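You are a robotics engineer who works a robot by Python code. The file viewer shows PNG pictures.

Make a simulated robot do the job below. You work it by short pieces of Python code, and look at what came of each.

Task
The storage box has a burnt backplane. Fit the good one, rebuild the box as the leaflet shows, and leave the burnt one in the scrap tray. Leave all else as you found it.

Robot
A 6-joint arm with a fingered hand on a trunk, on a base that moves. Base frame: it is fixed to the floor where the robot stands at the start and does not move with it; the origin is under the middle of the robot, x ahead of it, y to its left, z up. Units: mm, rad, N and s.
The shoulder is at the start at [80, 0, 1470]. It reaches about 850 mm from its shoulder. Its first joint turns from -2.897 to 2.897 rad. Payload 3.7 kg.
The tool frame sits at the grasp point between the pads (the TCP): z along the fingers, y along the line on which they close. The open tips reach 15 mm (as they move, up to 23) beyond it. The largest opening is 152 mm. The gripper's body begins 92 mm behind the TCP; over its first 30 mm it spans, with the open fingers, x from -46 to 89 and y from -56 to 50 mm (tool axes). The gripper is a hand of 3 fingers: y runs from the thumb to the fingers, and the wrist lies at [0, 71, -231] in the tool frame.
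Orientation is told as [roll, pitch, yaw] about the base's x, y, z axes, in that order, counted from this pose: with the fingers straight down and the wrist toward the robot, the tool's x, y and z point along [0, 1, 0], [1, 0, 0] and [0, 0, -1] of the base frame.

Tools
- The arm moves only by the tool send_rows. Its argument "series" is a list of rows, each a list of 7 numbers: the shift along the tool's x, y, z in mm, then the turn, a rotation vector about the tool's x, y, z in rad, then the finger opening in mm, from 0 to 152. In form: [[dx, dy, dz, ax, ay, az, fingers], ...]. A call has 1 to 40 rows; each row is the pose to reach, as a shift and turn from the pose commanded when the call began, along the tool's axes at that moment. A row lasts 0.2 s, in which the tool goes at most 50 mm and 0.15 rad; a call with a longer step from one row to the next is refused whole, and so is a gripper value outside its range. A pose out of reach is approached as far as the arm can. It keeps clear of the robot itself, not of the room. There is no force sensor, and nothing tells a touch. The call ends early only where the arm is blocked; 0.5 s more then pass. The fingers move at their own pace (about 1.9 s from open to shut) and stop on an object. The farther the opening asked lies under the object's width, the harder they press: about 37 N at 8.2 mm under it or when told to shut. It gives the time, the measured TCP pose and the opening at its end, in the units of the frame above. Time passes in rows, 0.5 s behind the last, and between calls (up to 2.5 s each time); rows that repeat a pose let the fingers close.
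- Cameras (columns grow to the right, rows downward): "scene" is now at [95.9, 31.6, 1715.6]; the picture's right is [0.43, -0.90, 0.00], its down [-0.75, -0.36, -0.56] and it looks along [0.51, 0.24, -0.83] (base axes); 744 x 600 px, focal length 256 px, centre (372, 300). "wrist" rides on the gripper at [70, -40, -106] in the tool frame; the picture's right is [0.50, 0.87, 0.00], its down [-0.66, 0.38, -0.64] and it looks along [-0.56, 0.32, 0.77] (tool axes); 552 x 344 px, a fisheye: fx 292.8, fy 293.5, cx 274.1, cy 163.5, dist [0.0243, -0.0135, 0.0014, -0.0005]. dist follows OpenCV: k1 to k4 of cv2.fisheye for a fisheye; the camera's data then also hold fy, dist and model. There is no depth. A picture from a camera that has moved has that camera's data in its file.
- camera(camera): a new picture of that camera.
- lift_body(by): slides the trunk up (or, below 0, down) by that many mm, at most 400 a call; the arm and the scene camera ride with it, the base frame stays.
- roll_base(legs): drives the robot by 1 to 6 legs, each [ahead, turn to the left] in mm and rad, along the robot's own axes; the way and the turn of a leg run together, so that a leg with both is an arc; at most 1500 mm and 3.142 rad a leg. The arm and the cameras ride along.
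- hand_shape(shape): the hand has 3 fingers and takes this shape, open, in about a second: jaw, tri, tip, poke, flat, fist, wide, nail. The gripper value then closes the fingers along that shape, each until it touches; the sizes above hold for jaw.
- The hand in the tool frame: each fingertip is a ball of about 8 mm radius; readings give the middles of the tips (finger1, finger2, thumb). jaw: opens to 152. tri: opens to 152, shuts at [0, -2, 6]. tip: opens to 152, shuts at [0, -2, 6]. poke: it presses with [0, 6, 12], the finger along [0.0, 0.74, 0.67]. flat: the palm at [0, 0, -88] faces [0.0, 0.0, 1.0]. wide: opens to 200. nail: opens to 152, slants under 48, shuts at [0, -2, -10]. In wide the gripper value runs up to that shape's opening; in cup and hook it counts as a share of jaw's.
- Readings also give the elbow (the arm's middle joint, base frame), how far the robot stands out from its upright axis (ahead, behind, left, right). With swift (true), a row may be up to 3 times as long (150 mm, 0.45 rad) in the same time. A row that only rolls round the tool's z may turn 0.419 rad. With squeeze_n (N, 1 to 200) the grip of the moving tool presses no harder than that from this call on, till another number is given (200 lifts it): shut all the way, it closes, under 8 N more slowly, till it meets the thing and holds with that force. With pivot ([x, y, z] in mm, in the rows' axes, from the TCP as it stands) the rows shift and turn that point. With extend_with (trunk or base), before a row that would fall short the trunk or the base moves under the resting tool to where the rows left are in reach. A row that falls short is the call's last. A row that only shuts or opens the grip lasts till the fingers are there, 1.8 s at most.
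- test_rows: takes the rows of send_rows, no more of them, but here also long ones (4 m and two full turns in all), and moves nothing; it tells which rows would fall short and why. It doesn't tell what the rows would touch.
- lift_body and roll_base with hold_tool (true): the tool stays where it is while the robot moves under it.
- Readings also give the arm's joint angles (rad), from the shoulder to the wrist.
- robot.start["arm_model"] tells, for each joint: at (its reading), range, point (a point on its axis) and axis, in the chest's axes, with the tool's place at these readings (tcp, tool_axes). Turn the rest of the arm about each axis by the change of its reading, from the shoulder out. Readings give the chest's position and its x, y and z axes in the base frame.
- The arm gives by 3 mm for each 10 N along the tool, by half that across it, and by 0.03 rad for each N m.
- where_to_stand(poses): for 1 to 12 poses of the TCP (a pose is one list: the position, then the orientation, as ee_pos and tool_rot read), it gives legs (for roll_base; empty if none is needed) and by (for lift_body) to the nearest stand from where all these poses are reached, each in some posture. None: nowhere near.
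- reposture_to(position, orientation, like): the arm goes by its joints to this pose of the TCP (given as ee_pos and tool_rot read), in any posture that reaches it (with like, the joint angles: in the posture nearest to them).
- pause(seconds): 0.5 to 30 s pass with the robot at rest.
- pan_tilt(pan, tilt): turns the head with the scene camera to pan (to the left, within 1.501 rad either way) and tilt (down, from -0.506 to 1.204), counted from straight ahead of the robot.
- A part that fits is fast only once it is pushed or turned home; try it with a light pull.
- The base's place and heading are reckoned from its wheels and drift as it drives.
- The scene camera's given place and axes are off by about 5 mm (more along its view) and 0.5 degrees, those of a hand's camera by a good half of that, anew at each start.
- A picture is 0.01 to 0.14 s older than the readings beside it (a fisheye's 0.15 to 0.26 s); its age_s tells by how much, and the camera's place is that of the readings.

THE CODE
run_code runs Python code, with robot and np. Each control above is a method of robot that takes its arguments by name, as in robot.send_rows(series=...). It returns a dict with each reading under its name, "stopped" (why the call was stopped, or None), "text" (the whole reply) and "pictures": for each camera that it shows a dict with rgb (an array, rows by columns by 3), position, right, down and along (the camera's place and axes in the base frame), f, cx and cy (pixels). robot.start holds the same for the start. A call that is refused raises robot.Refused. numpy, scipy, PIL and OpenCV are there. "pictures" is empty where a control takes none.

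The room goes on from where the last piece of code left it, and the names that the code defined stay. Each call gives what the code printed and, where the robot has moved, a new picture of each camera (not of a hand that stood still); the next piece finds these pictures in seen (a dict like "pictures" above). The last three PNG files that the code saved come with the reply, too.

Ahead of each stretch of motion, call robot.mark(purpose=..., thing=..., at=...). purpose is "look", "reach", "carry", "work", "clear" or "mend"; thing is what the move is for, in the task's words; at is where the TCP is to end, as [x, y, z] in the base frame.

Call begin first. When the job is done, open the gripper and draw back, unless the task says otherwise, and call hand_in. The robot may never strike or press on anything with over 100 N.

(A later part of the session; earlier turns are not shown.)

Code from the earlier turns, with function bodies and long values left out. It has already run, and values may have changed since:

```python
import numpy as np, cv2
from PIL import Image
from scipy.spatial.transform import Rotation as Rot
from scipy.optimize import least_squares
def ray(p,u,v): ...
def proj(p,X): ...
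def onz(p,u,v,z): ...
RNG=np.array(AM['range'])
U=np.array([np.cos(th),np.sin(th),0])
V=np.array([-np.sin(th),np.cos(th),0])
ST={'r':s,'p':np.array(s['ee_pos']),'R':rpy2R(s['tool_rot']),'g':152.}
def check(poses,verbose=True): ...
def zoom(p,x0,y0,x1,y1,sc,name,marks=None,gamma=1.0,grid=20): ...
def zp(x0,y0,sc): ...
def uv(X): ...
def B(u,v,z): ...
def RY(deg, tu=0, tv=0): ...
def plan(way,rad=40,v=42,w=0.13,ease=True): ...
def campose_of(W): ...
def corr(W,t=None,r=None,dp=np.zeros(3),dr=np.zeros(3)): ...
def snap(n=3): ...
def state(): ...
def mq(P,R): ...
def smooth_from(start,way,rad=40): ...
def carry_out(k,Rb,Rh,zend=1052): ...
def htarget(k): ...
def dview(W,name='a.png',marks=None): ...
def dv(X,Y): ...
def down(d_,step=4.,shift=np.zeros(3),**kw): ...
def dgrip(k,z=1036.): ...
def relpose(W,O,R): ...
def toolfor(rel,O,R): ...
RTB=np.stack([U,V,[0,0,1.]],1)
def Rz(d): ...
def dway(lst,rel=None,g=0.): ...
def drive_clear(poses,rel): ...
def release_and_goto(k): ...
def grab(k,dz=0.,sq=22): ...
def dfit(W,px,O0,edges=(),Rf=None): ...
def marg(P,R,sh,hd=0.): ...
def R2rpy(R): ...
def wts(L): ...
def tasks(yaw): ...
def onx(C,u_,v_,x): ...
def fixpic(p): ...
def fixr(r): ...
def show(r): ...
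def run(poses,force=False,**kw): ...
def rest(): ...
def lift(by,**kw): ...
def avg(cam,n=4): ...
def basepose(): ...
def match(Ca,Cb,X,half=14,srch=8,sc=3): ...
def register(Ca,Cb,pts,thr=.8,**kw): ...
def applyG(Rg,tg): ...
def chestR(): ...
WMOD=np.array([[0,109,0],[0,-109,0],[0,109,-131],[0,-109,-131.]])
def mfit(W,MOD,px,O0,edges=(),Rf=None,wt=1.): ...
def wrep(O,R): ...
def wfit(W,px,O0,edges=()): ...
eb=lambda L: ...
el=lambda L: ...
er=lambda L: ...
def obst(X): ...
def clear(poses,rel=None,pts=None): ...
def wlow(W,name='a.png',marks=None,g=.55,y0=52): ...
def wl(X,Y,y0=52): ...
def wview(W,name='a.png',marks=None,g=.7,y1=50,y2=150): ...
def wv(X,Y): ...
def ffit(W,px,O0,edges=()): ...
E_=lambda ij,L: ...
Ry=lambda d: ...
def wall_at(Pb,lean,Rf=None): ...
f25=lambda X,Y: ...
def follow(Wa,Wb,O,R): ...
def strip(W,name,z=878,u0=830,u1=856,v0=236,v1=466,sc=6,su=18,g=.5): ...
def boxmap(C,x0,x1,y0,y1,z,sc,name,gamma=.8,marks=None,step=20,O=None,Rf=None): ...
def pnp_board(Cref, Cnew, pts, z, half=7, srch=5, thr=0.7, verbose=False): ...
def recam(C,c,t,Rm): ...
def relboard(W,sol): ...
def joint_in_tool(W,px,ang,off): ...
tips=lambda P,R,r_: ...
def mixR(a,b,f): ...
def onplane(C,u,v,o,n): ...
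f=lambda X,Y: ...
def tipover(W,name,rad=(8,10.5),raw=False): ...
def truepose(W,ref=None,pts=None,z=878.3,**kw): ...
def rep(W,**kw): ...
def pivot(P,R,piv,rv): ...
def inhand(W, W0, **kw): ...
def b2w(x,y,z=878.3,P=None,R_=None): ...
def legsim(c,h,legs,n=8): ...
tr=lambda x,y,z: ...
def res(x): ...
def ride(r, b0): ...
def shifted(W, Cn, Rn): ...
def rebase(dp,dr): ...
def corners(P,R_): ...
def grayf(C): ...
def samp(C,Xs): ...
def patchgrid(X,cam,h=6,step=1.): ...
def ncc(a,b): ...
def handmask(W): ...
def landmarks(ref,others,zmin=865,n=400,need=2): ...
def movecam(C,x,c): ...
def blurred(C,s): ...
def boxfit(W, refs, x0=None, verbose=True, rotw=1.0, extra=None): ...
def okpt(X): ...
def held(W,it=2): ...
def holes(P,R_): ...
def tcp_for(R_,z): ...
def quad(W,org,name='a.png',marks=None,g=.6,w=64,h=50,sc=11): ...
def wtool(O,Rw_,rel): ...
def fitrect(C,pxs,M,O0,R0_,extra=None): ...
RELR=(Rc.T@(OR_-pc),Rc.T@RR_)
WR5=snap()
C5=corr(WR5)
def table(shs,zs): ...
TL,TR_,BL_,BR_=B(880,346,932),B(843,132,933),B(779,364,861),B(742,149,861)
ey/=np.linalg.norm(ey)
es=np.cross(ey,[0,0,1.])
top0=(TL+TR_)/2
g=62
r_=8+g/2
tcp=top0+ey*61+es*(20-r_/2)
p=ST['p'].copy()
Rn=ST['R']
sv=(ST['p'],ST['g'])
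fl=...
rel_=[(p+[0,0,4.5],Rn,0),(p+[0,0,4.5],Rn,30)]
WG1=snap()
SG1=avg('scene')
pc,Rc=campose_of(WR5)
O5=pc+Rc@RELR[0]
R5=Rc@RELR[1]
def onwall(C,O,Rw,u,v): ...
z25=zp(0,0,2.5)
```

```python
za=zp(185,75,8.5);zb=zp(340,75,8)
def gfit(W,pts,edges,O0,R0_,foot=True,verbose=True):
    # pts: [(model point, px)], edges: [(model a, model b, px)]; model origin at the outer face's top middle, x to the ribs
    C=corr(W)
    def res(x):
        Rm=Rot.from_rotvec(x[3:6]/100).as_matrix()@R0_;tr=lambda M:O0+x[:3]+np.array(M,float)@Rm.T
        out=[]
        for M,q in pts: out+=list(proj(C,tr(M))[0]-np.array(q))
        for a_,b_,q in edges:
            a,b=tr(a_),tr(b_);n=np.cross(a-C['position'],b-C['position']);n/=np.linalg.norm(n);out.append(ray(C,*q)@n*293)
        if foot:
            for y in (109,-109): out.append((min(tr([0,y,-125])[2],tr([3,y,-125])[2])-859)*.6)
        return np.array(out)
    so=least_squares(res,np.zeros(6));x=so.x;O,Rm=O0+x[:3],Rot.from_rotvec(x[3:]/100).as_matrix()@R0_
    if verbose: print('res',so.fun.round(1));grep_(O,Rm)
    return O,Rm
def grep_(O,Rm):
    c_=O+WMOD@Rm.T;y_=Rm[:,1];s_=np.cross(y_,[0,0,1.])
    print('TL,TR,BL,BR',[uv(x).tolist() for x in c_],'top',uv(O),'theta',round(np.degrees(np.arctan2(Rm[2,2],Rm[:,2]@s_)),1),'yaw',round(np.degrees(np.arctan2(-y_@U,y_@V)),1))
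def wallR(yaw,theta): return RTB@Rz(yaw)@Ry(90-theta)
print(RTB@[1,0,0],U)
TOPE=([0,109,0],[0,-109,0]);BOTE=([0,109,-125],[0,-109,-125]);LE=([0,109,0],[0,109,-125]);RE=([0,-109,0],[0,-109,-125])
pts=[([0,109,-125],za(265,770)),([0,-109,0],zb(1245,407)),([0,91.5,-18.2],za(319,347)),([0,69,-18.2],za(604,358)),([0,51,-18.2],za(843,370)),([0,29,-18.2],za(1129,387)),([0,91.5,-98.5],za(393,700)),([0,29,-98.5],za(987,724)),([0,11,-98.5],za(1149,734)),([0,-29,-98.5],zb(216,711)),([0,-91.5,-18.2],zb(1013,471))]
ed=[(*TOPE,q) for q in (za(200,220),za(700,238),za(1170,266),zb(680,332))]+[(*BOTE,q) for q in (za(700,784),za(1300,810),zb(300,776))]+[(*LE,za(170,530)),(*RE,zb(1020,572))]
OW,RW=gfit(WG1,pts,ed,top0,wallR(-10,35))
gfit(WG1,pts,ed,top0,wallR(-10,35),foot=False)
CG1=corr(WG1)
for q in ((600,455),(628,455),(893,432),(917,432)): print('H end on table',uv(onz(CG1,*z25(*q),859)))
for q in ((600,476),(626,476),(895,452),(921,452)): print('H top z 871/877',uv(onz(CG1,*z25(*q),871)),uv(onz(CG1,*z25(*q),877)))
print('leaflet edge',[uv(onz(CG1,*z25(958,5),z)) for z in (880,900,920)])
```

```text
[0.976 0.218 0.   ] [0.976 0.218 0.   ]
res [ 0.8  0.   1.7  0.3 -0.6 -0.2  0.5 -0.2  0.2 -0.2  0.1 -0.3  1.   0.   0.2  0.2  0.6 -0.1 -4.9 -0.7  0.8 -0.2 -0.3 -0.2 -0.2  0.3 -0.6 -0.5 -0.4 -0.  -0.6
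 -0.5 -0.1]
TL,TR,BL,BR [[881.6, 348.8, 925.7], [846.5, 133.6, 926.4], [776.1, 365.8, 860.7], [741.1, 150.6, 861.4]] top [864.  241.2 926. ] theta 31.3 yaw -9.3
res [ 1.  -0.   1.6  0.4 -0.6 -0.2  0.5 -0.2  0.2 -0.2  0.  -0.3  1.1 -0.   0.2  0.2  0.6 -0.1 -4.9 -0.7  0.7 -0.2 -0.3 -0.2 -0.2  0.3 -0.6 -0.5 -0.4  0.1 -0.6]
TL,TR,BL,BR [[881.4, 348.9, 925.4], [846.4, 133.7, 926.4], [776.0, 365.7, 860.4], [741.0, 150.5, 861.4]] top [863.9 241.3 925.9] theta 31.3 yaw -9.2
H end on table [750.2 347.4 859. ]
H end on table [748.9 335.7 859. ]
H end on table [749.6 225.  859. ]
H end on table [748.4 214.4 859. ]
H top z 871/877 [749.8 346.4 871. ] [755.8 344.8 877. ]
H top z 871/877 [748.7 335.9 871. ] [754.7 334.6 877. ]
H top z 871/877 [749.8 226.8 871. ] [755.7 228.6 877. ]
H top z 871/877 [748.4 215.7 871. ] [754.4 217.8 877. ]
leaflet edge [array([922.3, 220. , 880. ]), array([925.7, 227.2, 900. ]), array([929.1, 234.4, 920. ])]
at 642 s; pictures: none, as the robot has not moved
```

```python
OW,RW=gfit(WG1,[p_ for i,p_ in enumerate(pts) if i!=9],ed,top0,wallR(-10,35))
ey=RW[:,1].copy();ey[2]=0;ey/=np.linalg.norm(ey);es=np.cross(ey,[0,0,1.]);foot=OW+RW@[0,0,-125]
def pairpose(theta,d,dz,g,tu,y=60,yaw=234,foot_=None,es_=None):
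    # tool pose whose paired tips stand d behind and dz above the top edge of the wall at angle theta
    f_=foot if foot_ is None else foot_;e_=es if es_ is None else es_;y_=np.cross([0,0,1.],e_)
    t=np.radians(theta);X=f_+e_*(125*np.cos(t)+d)+y_*y+[0,0,125*np.sin(t)+dz]
    R_=RY(yaw,tu);r_=8+g/2
    return X-R_@np.array([r_/2*np.cos(np.radians(-30)),r_/2*np.sin(np.radians(-30)),6]),R_,g
def tipsof(p,R_,g):
    r_=8+g/2;return np.array([p+R_@np.array([r_*np.cos(a),r_*np.sin(a),6]) for a in np.radians([30,150,270])])
for tu in (0,-4,-8,-12):
    q=pairpose(31.3,20,-17,60,tu);print(tu,uv(q[0]),mq(q[0],q[1]),[((t_-OW)@RW).round(1).tolist() for t_ in tipsof(*q)]);clear([q])
for th_ in (45,60,75,90,100):
    for tu in (0,-4):
        q=pairpose(th_,21,-15,48,tu);print(th_,tu,uv(q[0]),mq(q[0],q[1]))
```

```text
res [ 0.2 -0.1  0.8  0.6 -0.7 -0.2  0.5 -0.2  0.2 -0.3  0.  -0.3  0.4 -0.1 -0.4  0.1 -0.  -0.2  0.  -0.  -0.2 -0.2 -0.3  0.1 -0.5 -0.4 -0.3 -0.3 -1.  -0.5 -0.6]
TL,TR,BL,BR [[881.8, 348.7, 925.8], [845.8, 133.7, 925.6], [776.5, 366.4, 860.8], [740.5, 151.4, 860.6]] top [863.8 241.2 925.7] theta 31.4 yaw -9.5
0 [874.6 299.1 914.6] None [[26.1, 27.2, 9.9], [-4.5, 56.6, -40.4], [24.1, 92.9, 6.5]]
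{'hand leaf': 11.1}
-4 [875.  299.1 915.9] None [[25.9, 27.2, 10.1], [-7.8, 56.6, -38.2], [24.3, 92.9, 6.3]]
{'hand leaf': 11.1}
-8 [875.6 299.1 917.2] None [[25.7, 27.2, 10.2], [-11.0, 56.7, -35.8], [24.5, 92.9, 6.2]]
{'hand leaf': 11.1}
-12 [876.2 299.1 918.4] None [[25.5, 27.2, 10.4], [-13.9, 56.8, -33.2], [24.6, 92.9, 6.0]]
{'hand leaf': 11.1}
45 0 [860.4 301.7 940.1] (np.float64(0.31), 5)
45 -4 [860.8 301.7 941.2] (np.float64(0.36), 5)
60 0 [834.8 305.9 959.9] (np.float64(0.2), 5)
60 -4 [835.3 305.9 961. ] (np.float64(0.22), 5)
75 0 [805.1 310.9 972.4] (np.float64(0.12), 5)
75 -4 [805.6 310.9 973.5] (np.float64(0.13), 5)
90 0 [773.2 316.3 976.7] (np.float64(0.04), 5)
90 -4 [773.7 316.3 977.8] (np.float64(0.06), 5)
100 0 [751.8 319.8 974.8] (np.float64(-0.0), 5)
100 -4 [752.2 319.8 975.9] (np.float64(0.01), 5)
at 642 s; pictures: none, as the robot has not moved
```

```python
for cz in (1415,1395):
    sh=B(409.6,-56.3,cz)
    print(cz,'start',[round(marg(*pairpose(31.4,20,-17,60,tu)[:2],sh,3.2),2) for tu in (0,-4,-8,-10)])
    for th_ in (45,60,75,90,100):
        print(th_,[[round(float(marg(*pairpose(th_,21,-15,48,tu,yaw=yw)[:2],sh,3.2)),2) for yw in (234,237,240)] for tu in (0,-5)])
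print(RNG)
```

```text
1415 start [np.float64(0.29), np.float64(0.32), np.float64(0.33), -1]
45 [[0.22, 0.29, 0.36], [0.24, 0.3, 0.37]]
60 [[0.15, 0.21, 0.27], [0.15, 0.22, 0.28]]
75 [[0.08, 0.14, 0.2], [0.08, 0.14, 0.2]]
90 [[0.02, 0.08, 0.14], [0.02, 0.08, 0.13]]
100 [[-0.02, 0.04, 0.1], [-0.02, 0.04, 0.09]]
1395 start [np.float64(0.26), np.float64(0.28), np.float64(0.31), np.float64(0.35)]
45 [[0.2, 0.27, 0.33], [0.21, 0.28, 0.34]]
60 [[0.13, 0.19, 0.25], [0.14, 0.2, 0.25]]
75 [[0.07, 0.13, 0.19], [0.07, 0.13, 0.18]]
90 [[0.01, 0.07, 0.12], [0.01, 0.06, 0.12]]
100 [[-0.03, 0.03, 0.08], [-0.03, 0.02, 0.08]]
[[-2.862  2.862]
 [-1.152  2.164]
 [ 0.     0.   ]
 [ 0.035  2.566]
 [-2.862  2.862]
 [-2.007  0.96 ]
 [-3.002  3.002]]
at 642 s; pictures: none, as the robot has not moved
```

```python
q=pairpose(31.4,21,-15,65,-8,y=60,yaw=233)
print([((t_-OW)@RW).round(1).tolist() for t_ in tipsof(*q)],uv(q[0]));clear([q])
robot.mark(purpose="mend",thing="front side wall",at=q[0].tolist())
run(plan([(q[0]+[0,0,66],q[1],q[2])],v=10,w=.06))
lift(-66)
rest();WG2=snap();state()
pc,Rc=campose_of(WG2);print([((pc+Rc@np.array(t_)-OW)@RW).round(1).tolist() for t_ in WG2['tips']])
zoom(WG2,0,0,552,344,2.5,'a.png',gamma=.9,marks=proj(corr(WG2),OW+WMOD@RW.T))
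```

```text
[[24.0, 25.0, 11.8], [-14.8, 57.5, -36.9], [23.4, 95.1, 8.4]] [875.3 299.4 919.6]
{'hand leaf': 10.2}
rows 5 margin 0.281 max dq 0.09 bad [] q end [-0.53  0.91  0.    0.5   0.37 -0.88  2.68]
{'stopped': None, 't': 643.2, 'finger_gap': 64.0, 'joint angles': [-0.532, 0.941, 0.0, 0.429, 0.37, -0.841, 2.67], 'robot x, y, heading': [334.0, 12.7, 0.272]} chest z 1477.1
meas-cmd uv [-0.9  2.5 -1.6] [-0.006 -0.003  0.002]
lift None -65.0 [-772.0, 68.0]
tcp [875.3 301.9 916.3] cmd [875.3 299.4 919.6] rot err [-0.006 -0.003  0.002] gap 63.9 [[35.3, 19.8, 5.1], [-35.3, 20.2, 6.1], [-0.9, -40.3, 5.9]]
[[25.0, 27.4, 10.5], [-12.9, 59.8, -39.5], [24.7, 97.4, 5.4]]
at 645 s; pictures: scene, wrist, a.png
```

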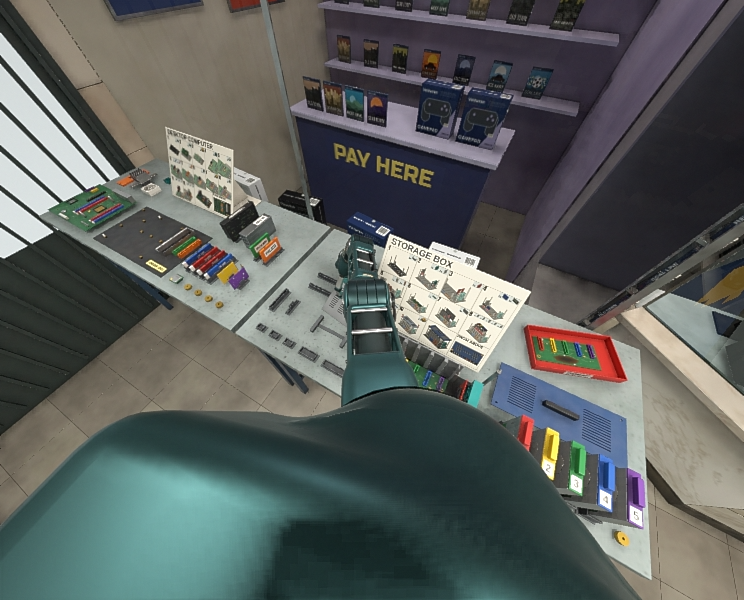

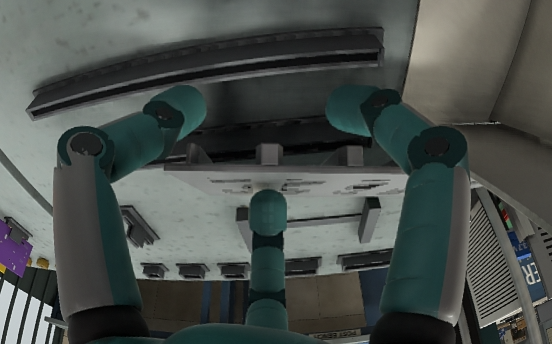

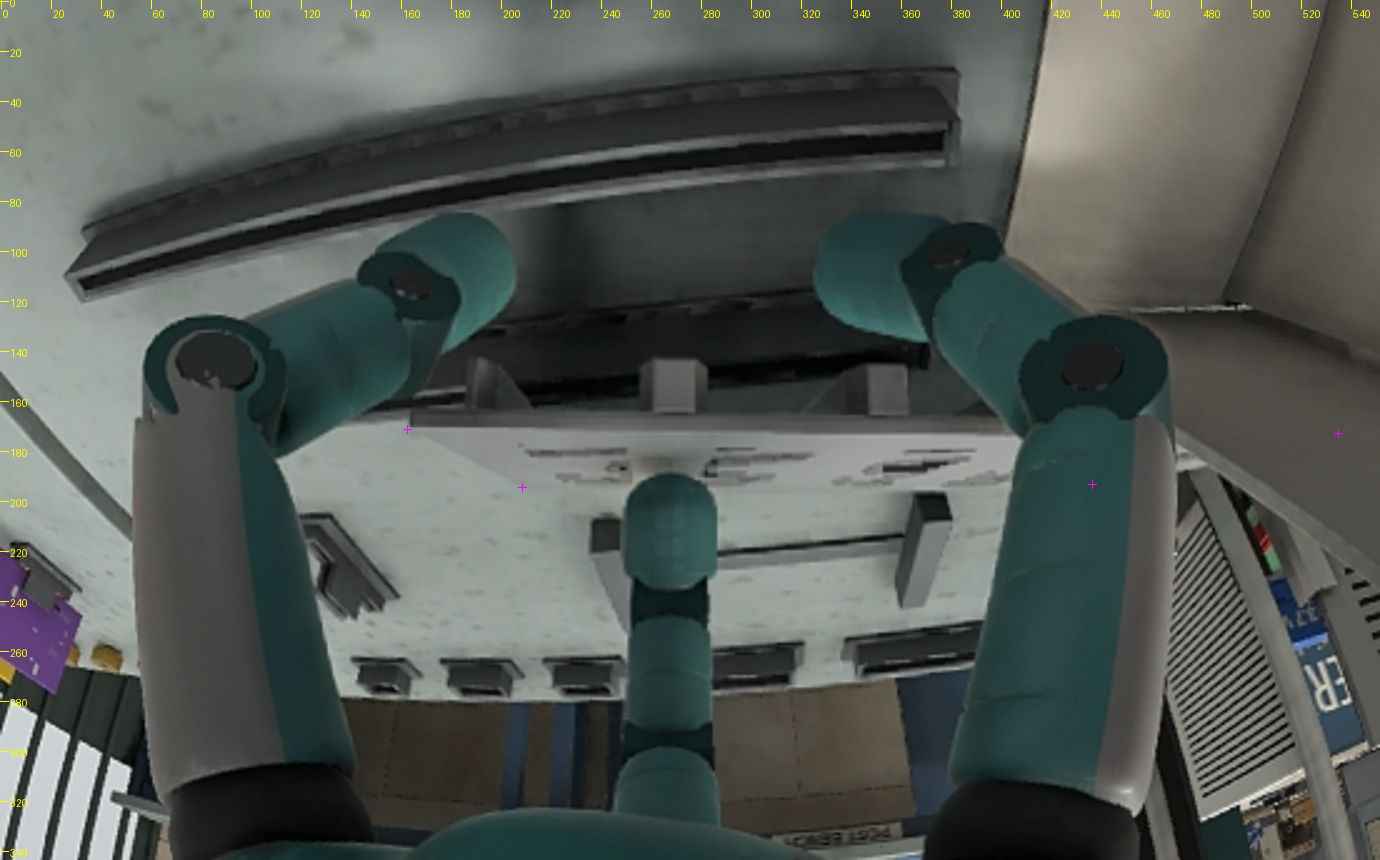

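```python
dth=lambda t:np.interp(t,[31.4,45,60,75,90,100],[15.,17,17.5,19.5,22.5,25.5])
def arc(t,foot_=None,es_=None,y=59):
    return pairpose(t,dth(t),-15,np.interp(t,[31,70,90],[65,60,46]),np.interp(t,[31,55,85],[-8,-6,0]),y=y,yaw=np.interp(t,[31,60,100],[233,234,238]),foot_=foot_,es_=es_)
poses=[arc(t) for t in (31.4,32.5,34.5,37,40,43,46,49,52,54,55)]
clear(poses)
run(poses)
rest();WG3=snap();state()
zoom(WG3,0,0,552,344,2.5,'a.png',gamma=.8,marks=proj(corr(WG3),foot+(WMOD+[0,0,125])@wallR(-9.5,55).T))
```

```text
{'hand leaf': 10.2}
rows 11 margin 0.157 max dq 0.21 bad [] q end [-0.58  0.7   0.    1.07  0.26 -1.18  2.85]
{'stopped': None, 't': 647.8, 'finger_gap': 61.6, 'joint angles': [-0.586, 0.705, 0.0, 1.049, 0.257, -1.168, 2.85], 'robot x, y, heading': [334.0, 12.7, 0.272]} chest z 1412.0
meas-cmd uv [-1.5  1.  -2. ] [-0.004 -0.    -0.003]
tcp [836.2 305.6 954.3] cmd [837.4 304.5 956.1] rot err [-0.003  0.001 -0.006] gap 61.6 [[34.4, 20.1, 6.1], [-34.0, 20.1, 5.0], [-0.3, -39.4, 5.4]]
at 648 s; pictures: scene, wrist, a.png
```

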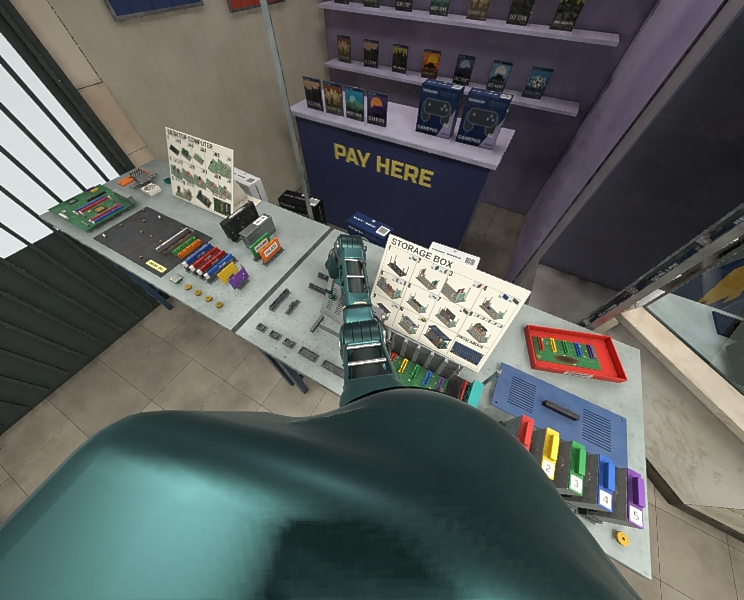

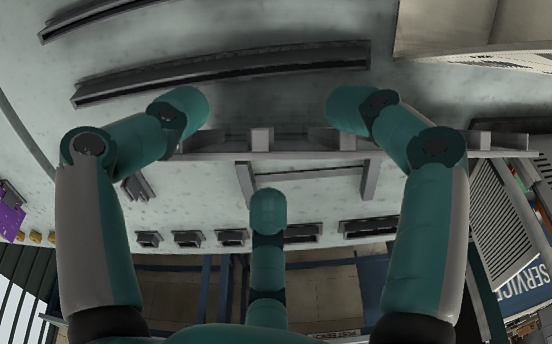

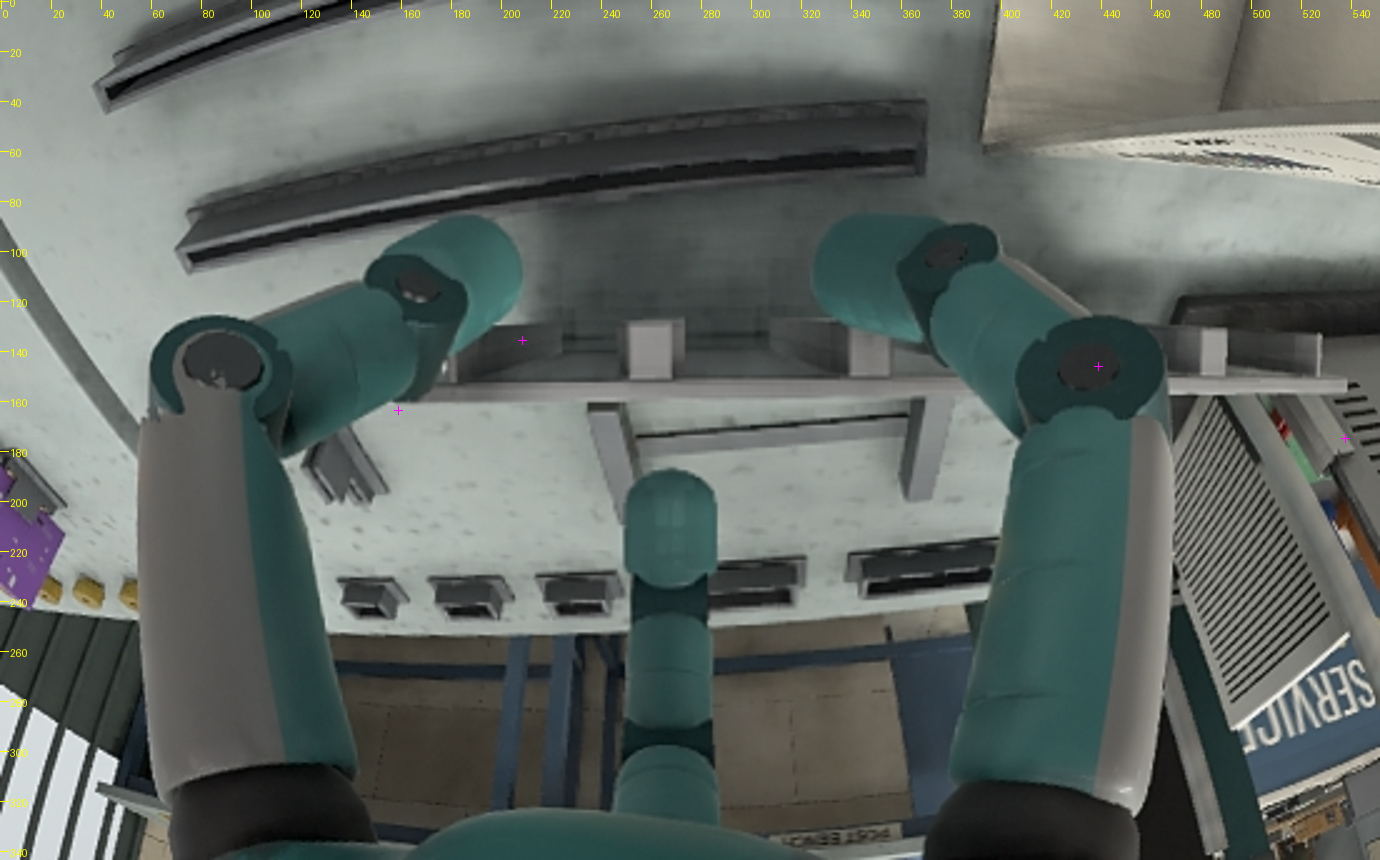

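```python
zoom(WG3,160,110,370,180,6.5,'a.png',gamma=.8,grid=10)
zoom(WG3,440,110,552,180,12,'b.png',gamma=.8,grid=10)
```

```text
at 648 s; pictures: a.png, b.png
```

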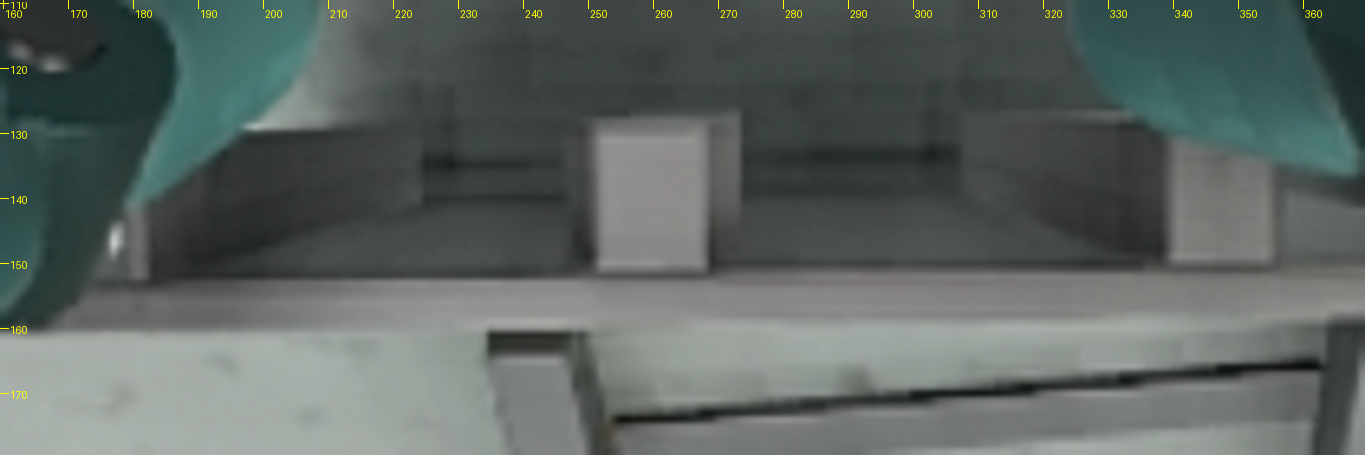

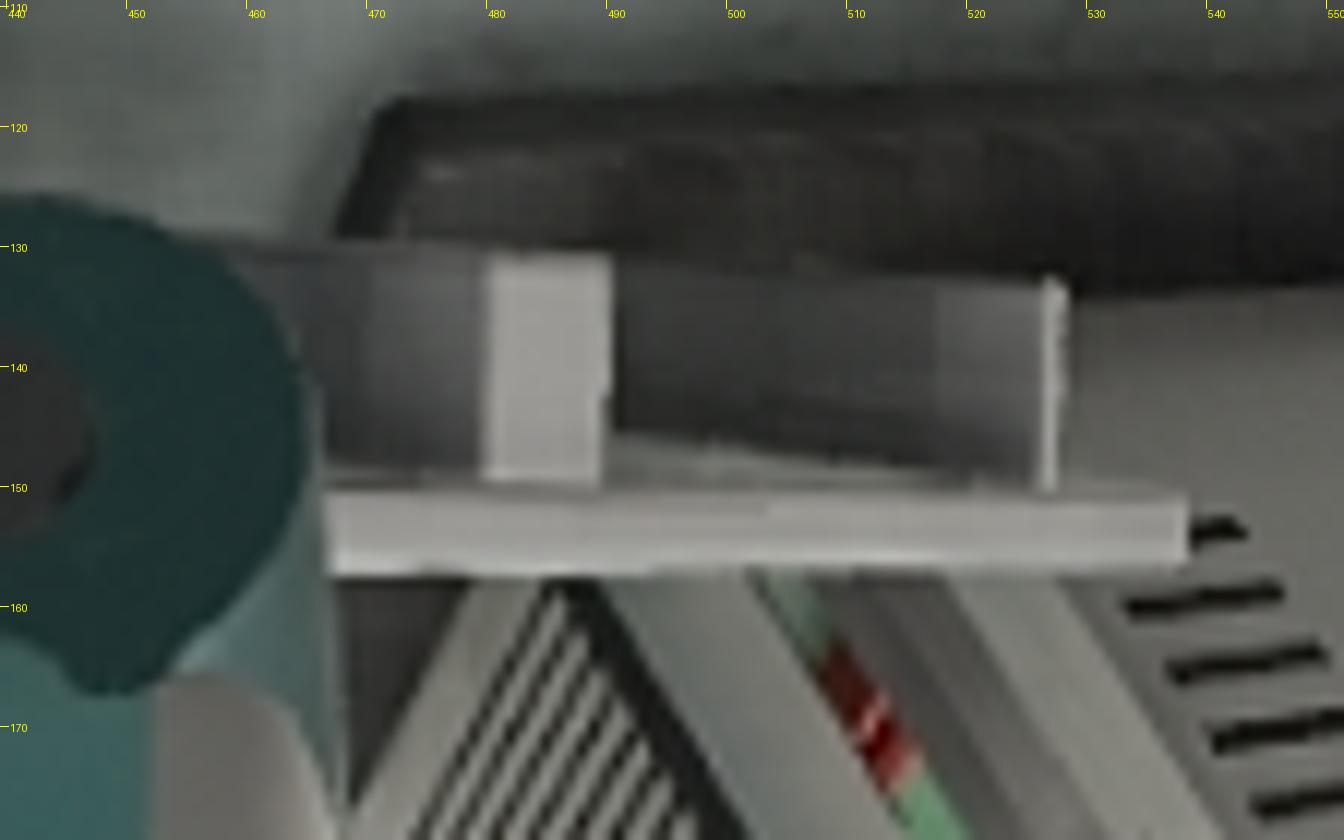

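```python
za=zp(160,110,6.5);zb=zp(440,110,12)
pts=[([0,-109,0],zb(1190,560)),([13,60,-1],za(651,120)),([3,60,-1],za(653,271)),([3,20,-1],za(1221,266)),([13,-60,-1],zb(550,254)),([3,-60,-1],zb(542,484)),([13,93.3,-103.5],za(421,128)),([13,26.8,-103.5],za(962,112)),([13,53.2,-103.5],za(741,110))]
ed=[(*TOPE,q) for q in (za(100,331),za(700,328),za(1250,322),zb(400,576),zb(900,566))]
O3,R3=gfit(WG3,pts,ed,foot+wallR(-9.5,55)@[0,0,125],wallR(-9.5,55))
pc,Rc=campose_of(WG3);print([((pc+Rc@np.array(t_)-O3)@R3).round(1).tolist() for t_ in WG3['tips']])
```

```text
res [ 0.2 -0.2 -0.3  1.5 -0.2  0.7  0.3  0.4  0.3  1.3  0.2  0.7 -0.4 -0.8 -0.4  0.3  0.5  0.9  0.2  1.3  1.5  1.   0.5 -0.3 -0.7]
TL,TR,BL,BR [[844.6, 358.8, 958.1], [822.6, 141.9, 957.5], [767.1, 366.9, 860.3], [745.1, 150.0, 859.7]] top [833.6 250.3 957.8] theta 51.5 yaw -5.8
[[19.6, 22.2, 0.9], [-30.3, 57.0, -30.3], [20.1, 91.1, 1.0]]
at 648 s; pictures: none, as the robot has not moved
```

```python
ey3=R3[:,1].copy();ey3[2]=0;ey3/=np.linalg.norm(ey3);es3=np.cross(ey3,[0,0,1.]);foot3=O3+R3@[0,0,-125];foot3[2]=859.7
dth=lambda t:np.interp(t,[51.5,60,75,90,100],[14.5,15.,16.5,19.,22.])
def arc(t,y=56):
    return pairpose(t,dth(t),-15,np.interp(t,[51,62,86],[62,58,38]),np.interp(t,[51,85],[-6,0]),y=y,yaw=np.interp(t,[51,100],[233.8,237]),foot_=foot3,es_=es3)
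print(uv(arc(51.5)[0]),uv(ST['p']))
poses=[arc(t) for t in (53,56,60,64,68,72,76,80,84,87,90,93,95,97)]
clear(poses)
run(poses)
rest();WG4=snap();state()
zoom(WG4,0,0,552,344,2.5,'a.png',gamma=.8,marks=proj(corr(WG4),foot3+(WMOD+[0,0,125])@wallR(-5.8,97).T))
```

```text
[835.  306.9 950.5] [837.4 304.5 956.1]
{'hand leaf': 32.5}
rows 14 margin 0.039 max dq 0.06 bad [] q end [-0.74  0.47  0.    1.55  0.13 -1.33  2.96]
{'stopped': None, 't': 651.5, 'finger_gap': 38.2, 'joint angles': [-0.745, 0.475, 0.0, 1.532, 0.124, -1.323, 2.967], 'robot x, y, heading': [334.0, 12.7, 0.272]} chest z 1412.1
meas-cmd uv [-1.4  3.2 -3.5] [-0.003  0.002 -0.003]
tcp [752.7 317.6 971.3] cmd [754.1 314.3 974.8] rot err [-0.003  0.002 -0.003] gap 38.2 [[23.5, 13.9, 6.0], [-23.8, 13.6, 5.4], [-0.6, -27.8, 6.6]]
at 652 s; pictures: scene, wrist, a.png
```

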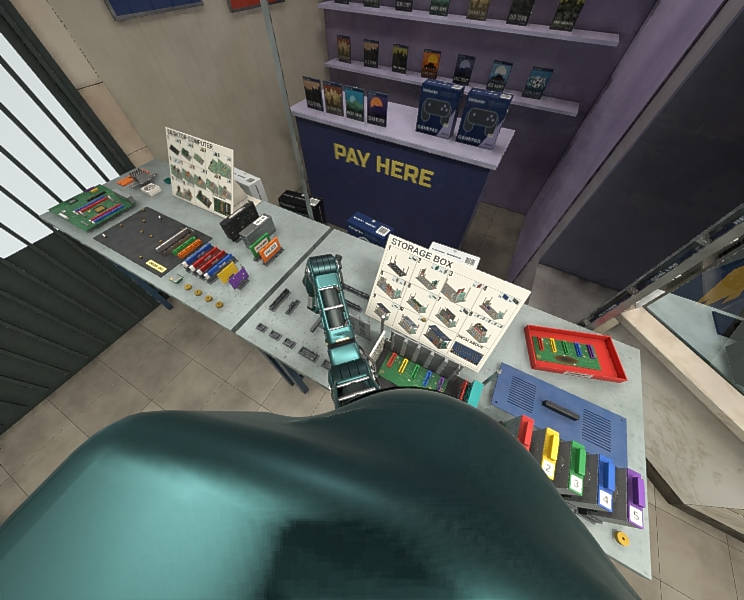

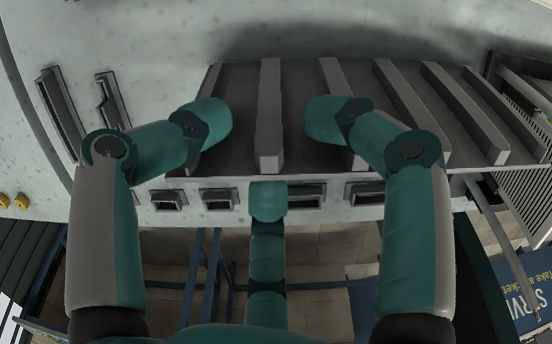

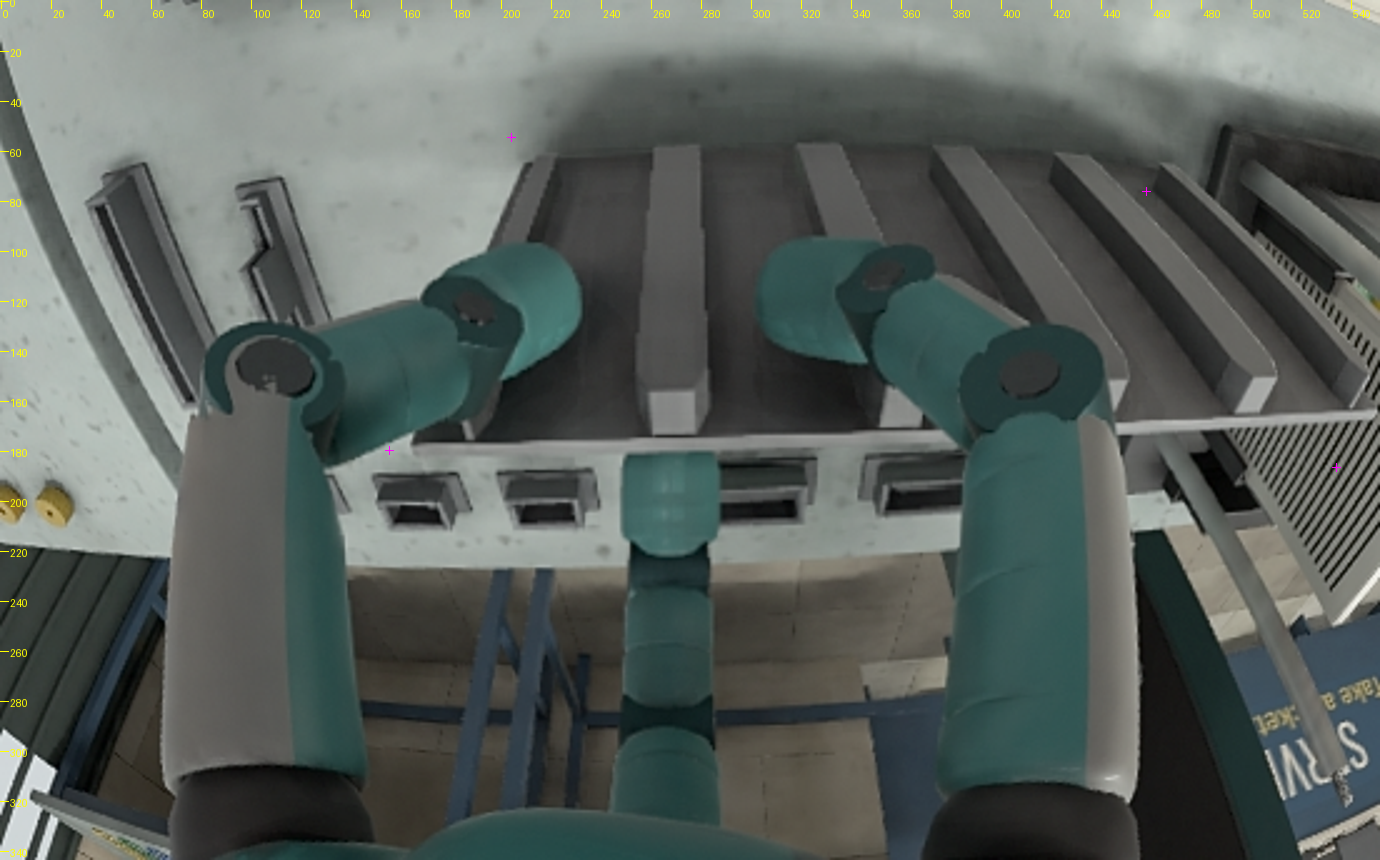

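```python
zoom(WG4,155,45,345,195,7,'a.png',gamma=.7,grid=10)
zoom(WG4,362,45,552,195,7,'b.png',gamma=.7,grid=10)
```

```text
at 652 s; pictures: a.png, b.png
```

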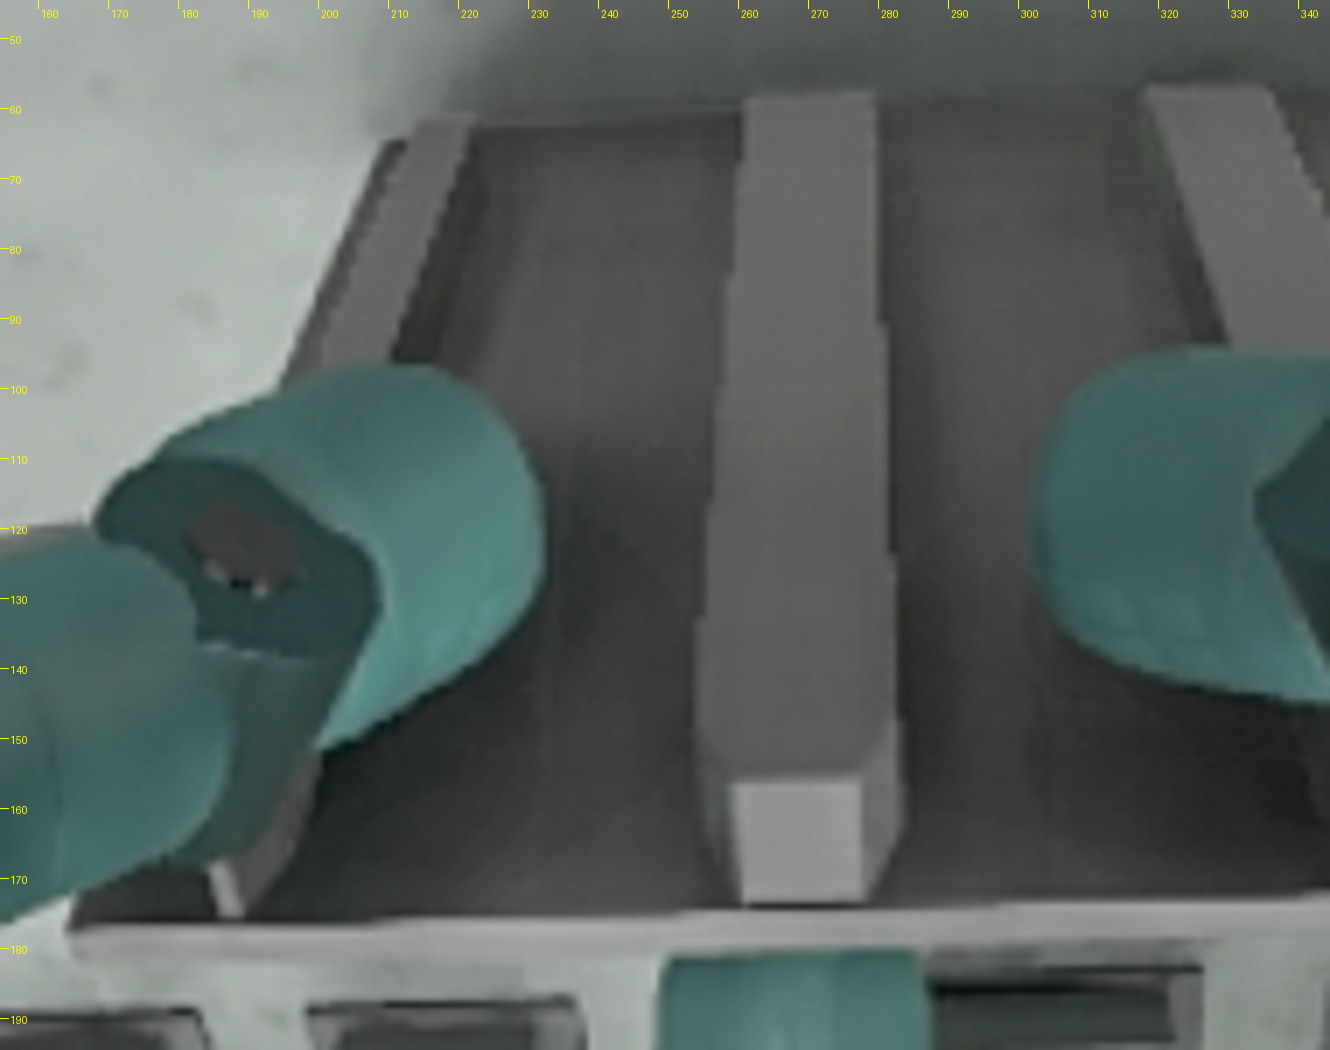

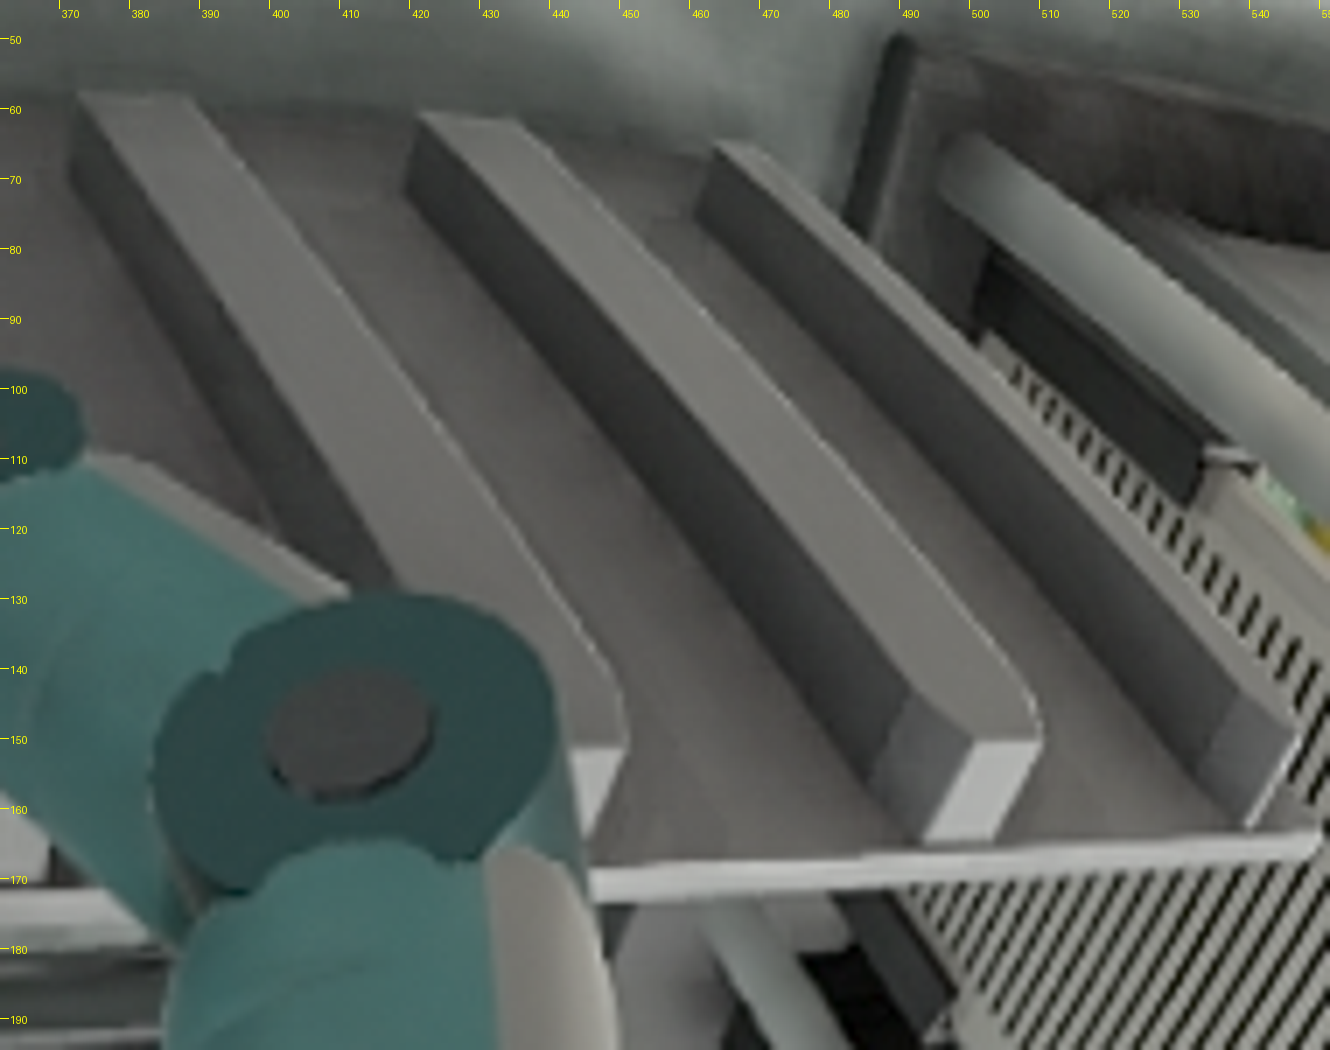

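```python
za=zp(155,45,7);zb=zp(362,45,7)
pts=[([3,109,0],za(67,930)),([3,-109,0],zb(1324,830)),([3,109,-125],za(385,143)),([13,60,-1],za(797,778)),([3,60,-1],za(803,902)),([13,-60,-1],zb(1008,741)),([3,-60,-1],zb(957,840)),
([13,66.8,-103.5],za(745,94)),([13,53.2,-103.5],za(875,91)),([13,26.8,-103.5],za(1143,86)),([13,13.2,-103.5],za(1270,87)),([13,-13.2,-103.5],zb(77,91)),([13,-26.8,-103.5],zb(188,94)),([13,-53.2,-103.5],zb(419,112)),([13,-66.8,-103.5],zb(517,119)),([13,-93.3,-103.5],zb(714,141)),([13,93.3,-103.5],za(476,115))]
ed=[(*TOPE,q) for q in (za(200,958),za(600,950),za(1250,937),zb(650,900),zb(1100,871))]+[([3,109,-125],[3,-109,-125],q) for q in (za(600,122),zb(600,134))]
O4,R4=gfit(WG4,pts,ed,foot3+wallR(-3,97)@[0,0,125],wallR(-3,97))
pc,Rc=campose_of(WG4);print([((pc+Rc@np.array(t_)-O4)@R4).round(1).tolist() for t_ in WG4['tips']], ((pc-O4)@R4).round(1))
gfit(WG4,pts,ed,O4,R4,foot=False);
```

```text
res [-0.8  0.4  0.4 -0.3 -0.4 -1.7 -0.2  0.6  0.2 -0.  -0.3 -0.3 -0.7 -0.2 -0.6  0.7  0.3  0.3 -0.3  0.3  0.6  0.2 -0.4  0.4  1.2  0.7 -0.1  0.2  1.1  0.4  0.2
  0.1  0.5  0.1 -0.5 -0.3  0.8  0.9  0.5  1.  -0.3 -0.5 -0.7]
TL,TR,BL,BR [[749.4, 364.3, 983.0], [745.4, 146.4, 982.7], [756.0, 364.4, 858.2], [752.0, 146.4, 857.9]] top [747.4 255.4 982.8] theta 93.0 yaw -1.1
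[[15.8, 37.0, -17.6], [-24.0, 62.6, -14.9], [17.7, 85.2, -18.5]] [  3.7  61.4 -11. ]
res [-0.7  0.4  0.3 -0.3 -0.4 -1.7 -0.2  0.7  0.2 -0.  -0.4 -0.3 -0.8 -0.2 -0.6  0.7  0.3  0.3 -0.3  0.3  0.6  0.2 -0.4  0.4  1.2  0.7 -0.1  0.2  1.1  0.4  0.1
  0.1  0.5  0.1 -0.5 -0.3  0.8  0.9  0.5  1.  -0.3]
TL,TR,BL,BR [[749.3, 364.3, 982.9], [745.4, 146.4, 982.6], [756.0, 364.4, 858.1], [752.0, 146.4, 857.8]] top [747.4 255.4 982.8] theta 93.0 yaw -1.0
at 652 s; pictures: none, as the robot has not moved
```

```python
ey4=R4[:,1].copy();ey4[2]=0;ey4/=np.linalg.norm(ey4);es4=np.cross(ey4,[0,0,1.])
p=ST['p'].copy()
run([(p-es4*d_+[0,0,dz_],RY(yw),g_) for d_,dz_,yw,g_ in ((2.5,0,237.2,38),(5,0,237.5,37),(7.5,0,237.7,35),(9,0,238,33))])
rest();WG5=snap();state()
C=corr(WG5)
zoom(WG5,0,0,552,344,2.5,'a.png',gamma=.8,marks=proj(C,O4+R4@[0,0,-125]+(WMOD+[0,0,125])@wallR(-1.1,104).T))
```

```text
rows 4 margin 0.043 max dq 0.03 bad [] q end [-0.75  0.45  0.    1.58  0.13 -1.35  2.96]
{'stopped': None, 't': 653.2, 'finger_gap': 30.6, 'joint angles': [-0.756, 0.454, 0.0, 1.566, 0.134, -1.337, 2.953], 'robot x, y, heading': [334.0, 12.7, 0.272]} chest z 1412.1
meas-cmd uv [-0.5  0.7 -3.1] [-0.003  0.001  0.002]
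tcp [744.8 315.1 971.8] cmd [745.1 314.5 974.8] rot err [-0.003  0.001  0.002] gap 32.3 [[20.9, 12.3, 6.5], [-20.9, 12.0, 6.1], [0.2, -24.2, 6.1]]
at 654 s; pictures: scene, wrist, a.png
```

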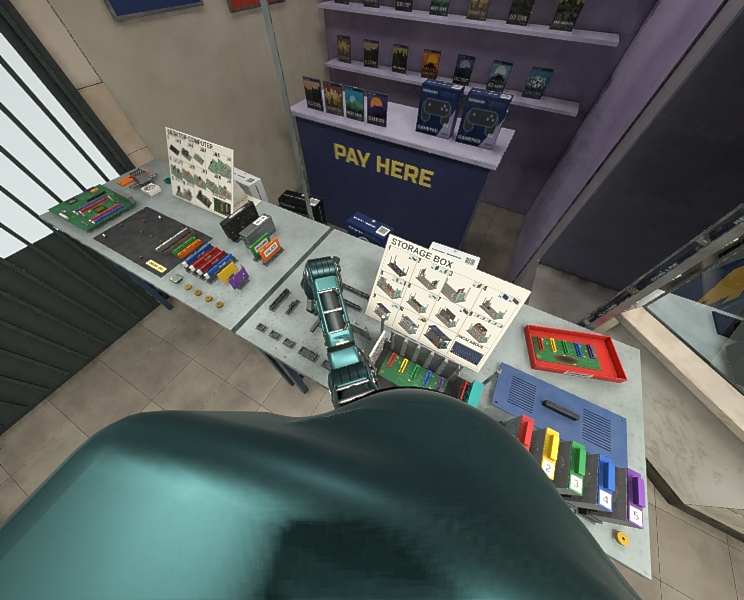

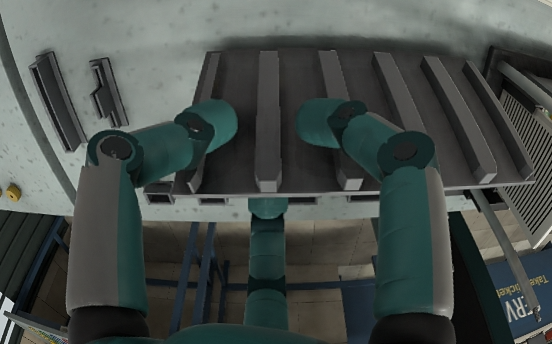

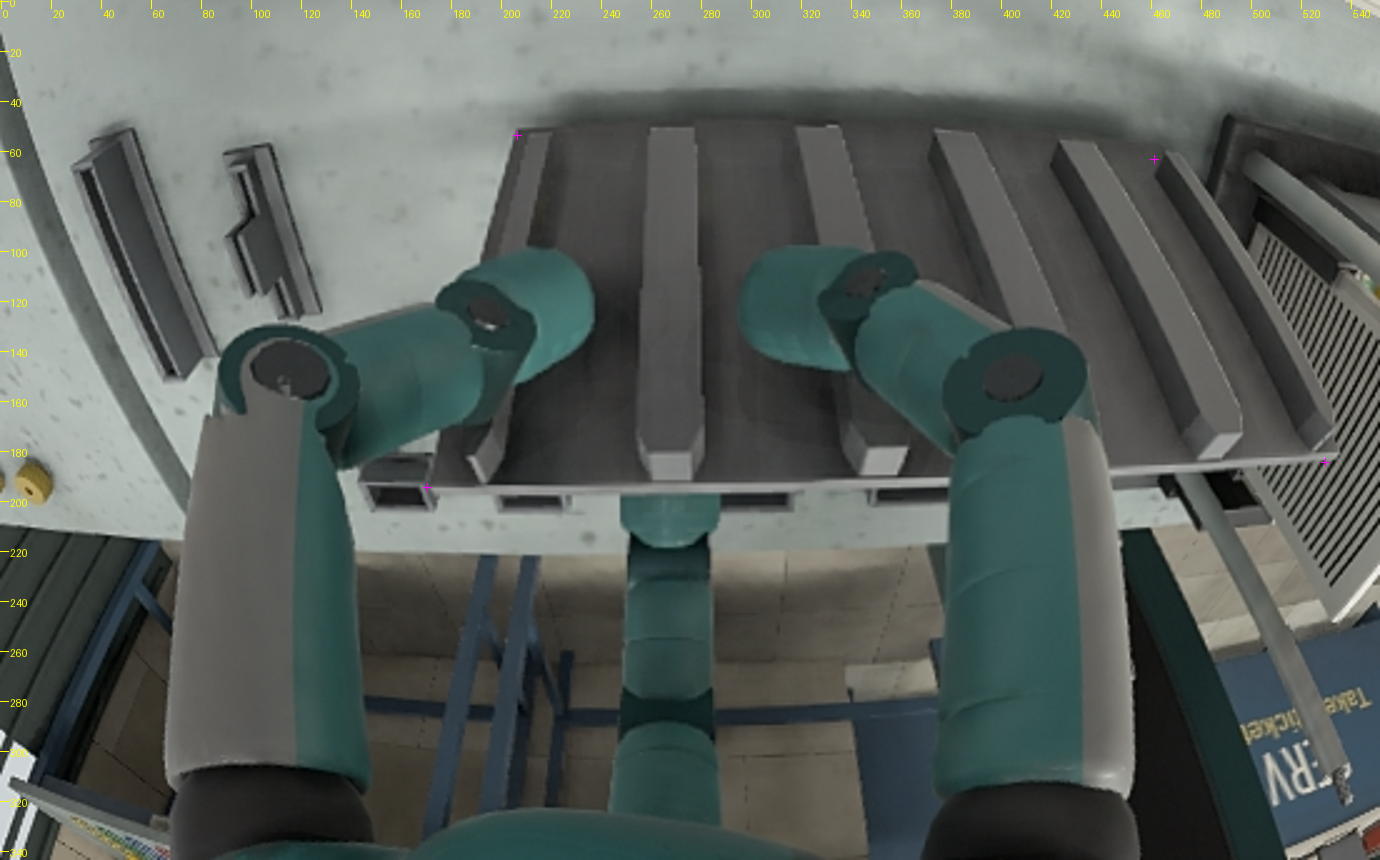

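```python
pts=[([3,109,-125],z25(517,129)),([3,-109,0],z25(1338,454)),([13,60,-1],z25(672,452)),([3,60,-1],z25(672,479)),([13,20,-1],z25(885,447)),([3,20,-1],z25(877,475)),([13,-60,-1],z25(1230,432)),([3,-60,-1],z25(1214,457))]+[([13,y_,-103.5],z25(*q)) for y_,q in ((66.8,(650,128)),(53.2,(695,127)),(26.8,(797,126)),(13.2,(839,126)),(-13.2,(934,129)),(-26.8,(973,132)),(-53.2,(1060,140)),(-66.8,(1094,143)),(-93.3,(1169,152)))]
O5_,R5_=gfit(WG5,pts,[],O4,wallR(-1,103))
pc,Rc=campose_of(WG5);print([((pc+Rc@np.array(t_)-O5_)@R5_).round(1).tolist() for t_ in WG5['tips']], ((pc-O5_)@R5_).round(1),uv(pc))
# how the wall sat in the earlier full grips
for nm in ('WF','WF1','WF2','WF3','WF4'):
    W_=globals()[nm]
    if isinstance(W_,dict): print(nm,uv(W_['cmd'][0]),W_['read']['finger_gap'],W_['tips'])
ims=[]
for nm in ('WF1','WF2','WF3','WF4'): ims.append(globals()[nm]['rgb'])
Image.fromarray(np.vstack([np.hstack(ims[:2]),np.hstack(ims[2:])])).save('a.png')
```

```text
res [-0.4 -1.   1.4 -1.5 -1.1  0.2 -0.1  0.3  1.1 -0.1  0.2 -0.4 -0.1  0.2 -2.7 -0.  -1.   0.4  0.9  0.2 -1.3  0.2  1.4  0.4 -0.2  0.5  2.   0.4 -0.5 -0.2  1.3
  0.2 -1.1 -0.   0.1  0.3]
TL,TR,BL,BR [[724.6, 364.0, 979.9], [724.6, 146.0, 980.2], [756.9, 363.8, 859.1], [756.9, 145.8, 859.5]] top [724.6 255.  980.1] theta 105.0 yaw 0.0
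[[25.6, 38.7, -20.9], [-8.5, 61.0, -11.3], [27.3, 80.7, -20.9]] [ 16.4  60.2 -11.7] [743.4 315.2 972.9]
WF [ 904.   345.7 1021. ] 14.3 [[5.8, 3.5, 1.7], [-9.8, 6.7, 4.4], [-0.6, -7.2, 2.3]]
WF1 [ 858.  349. 1010.] 33.7 [[22.9, 12.9, 6.4], [-21.5, 13.2, 6.1], [0.6, -25.1, 6.3]]
WF2 [853.3 349.5 980. ] 33.7 [[22.9, 12.9, 6.4], [-21.5, 13.2, 6.1], [0.6, -25.1, 6.3]]
WF3 [ 853.5  349.8 1010. ] 18.9 [[12.2, 7.9, 3.7], [-18.1, 9.6, 6.0], [0.1, -15.8, 5.9]]
WF4 [ 657.7  -25.3 1063.2] 17.3 [[15.5, 8.3, 5.7], [-15.4, 8.3, 6.2], [-0.2, -17.4, 5.9]]
at 654 s; pictures: a.png
```

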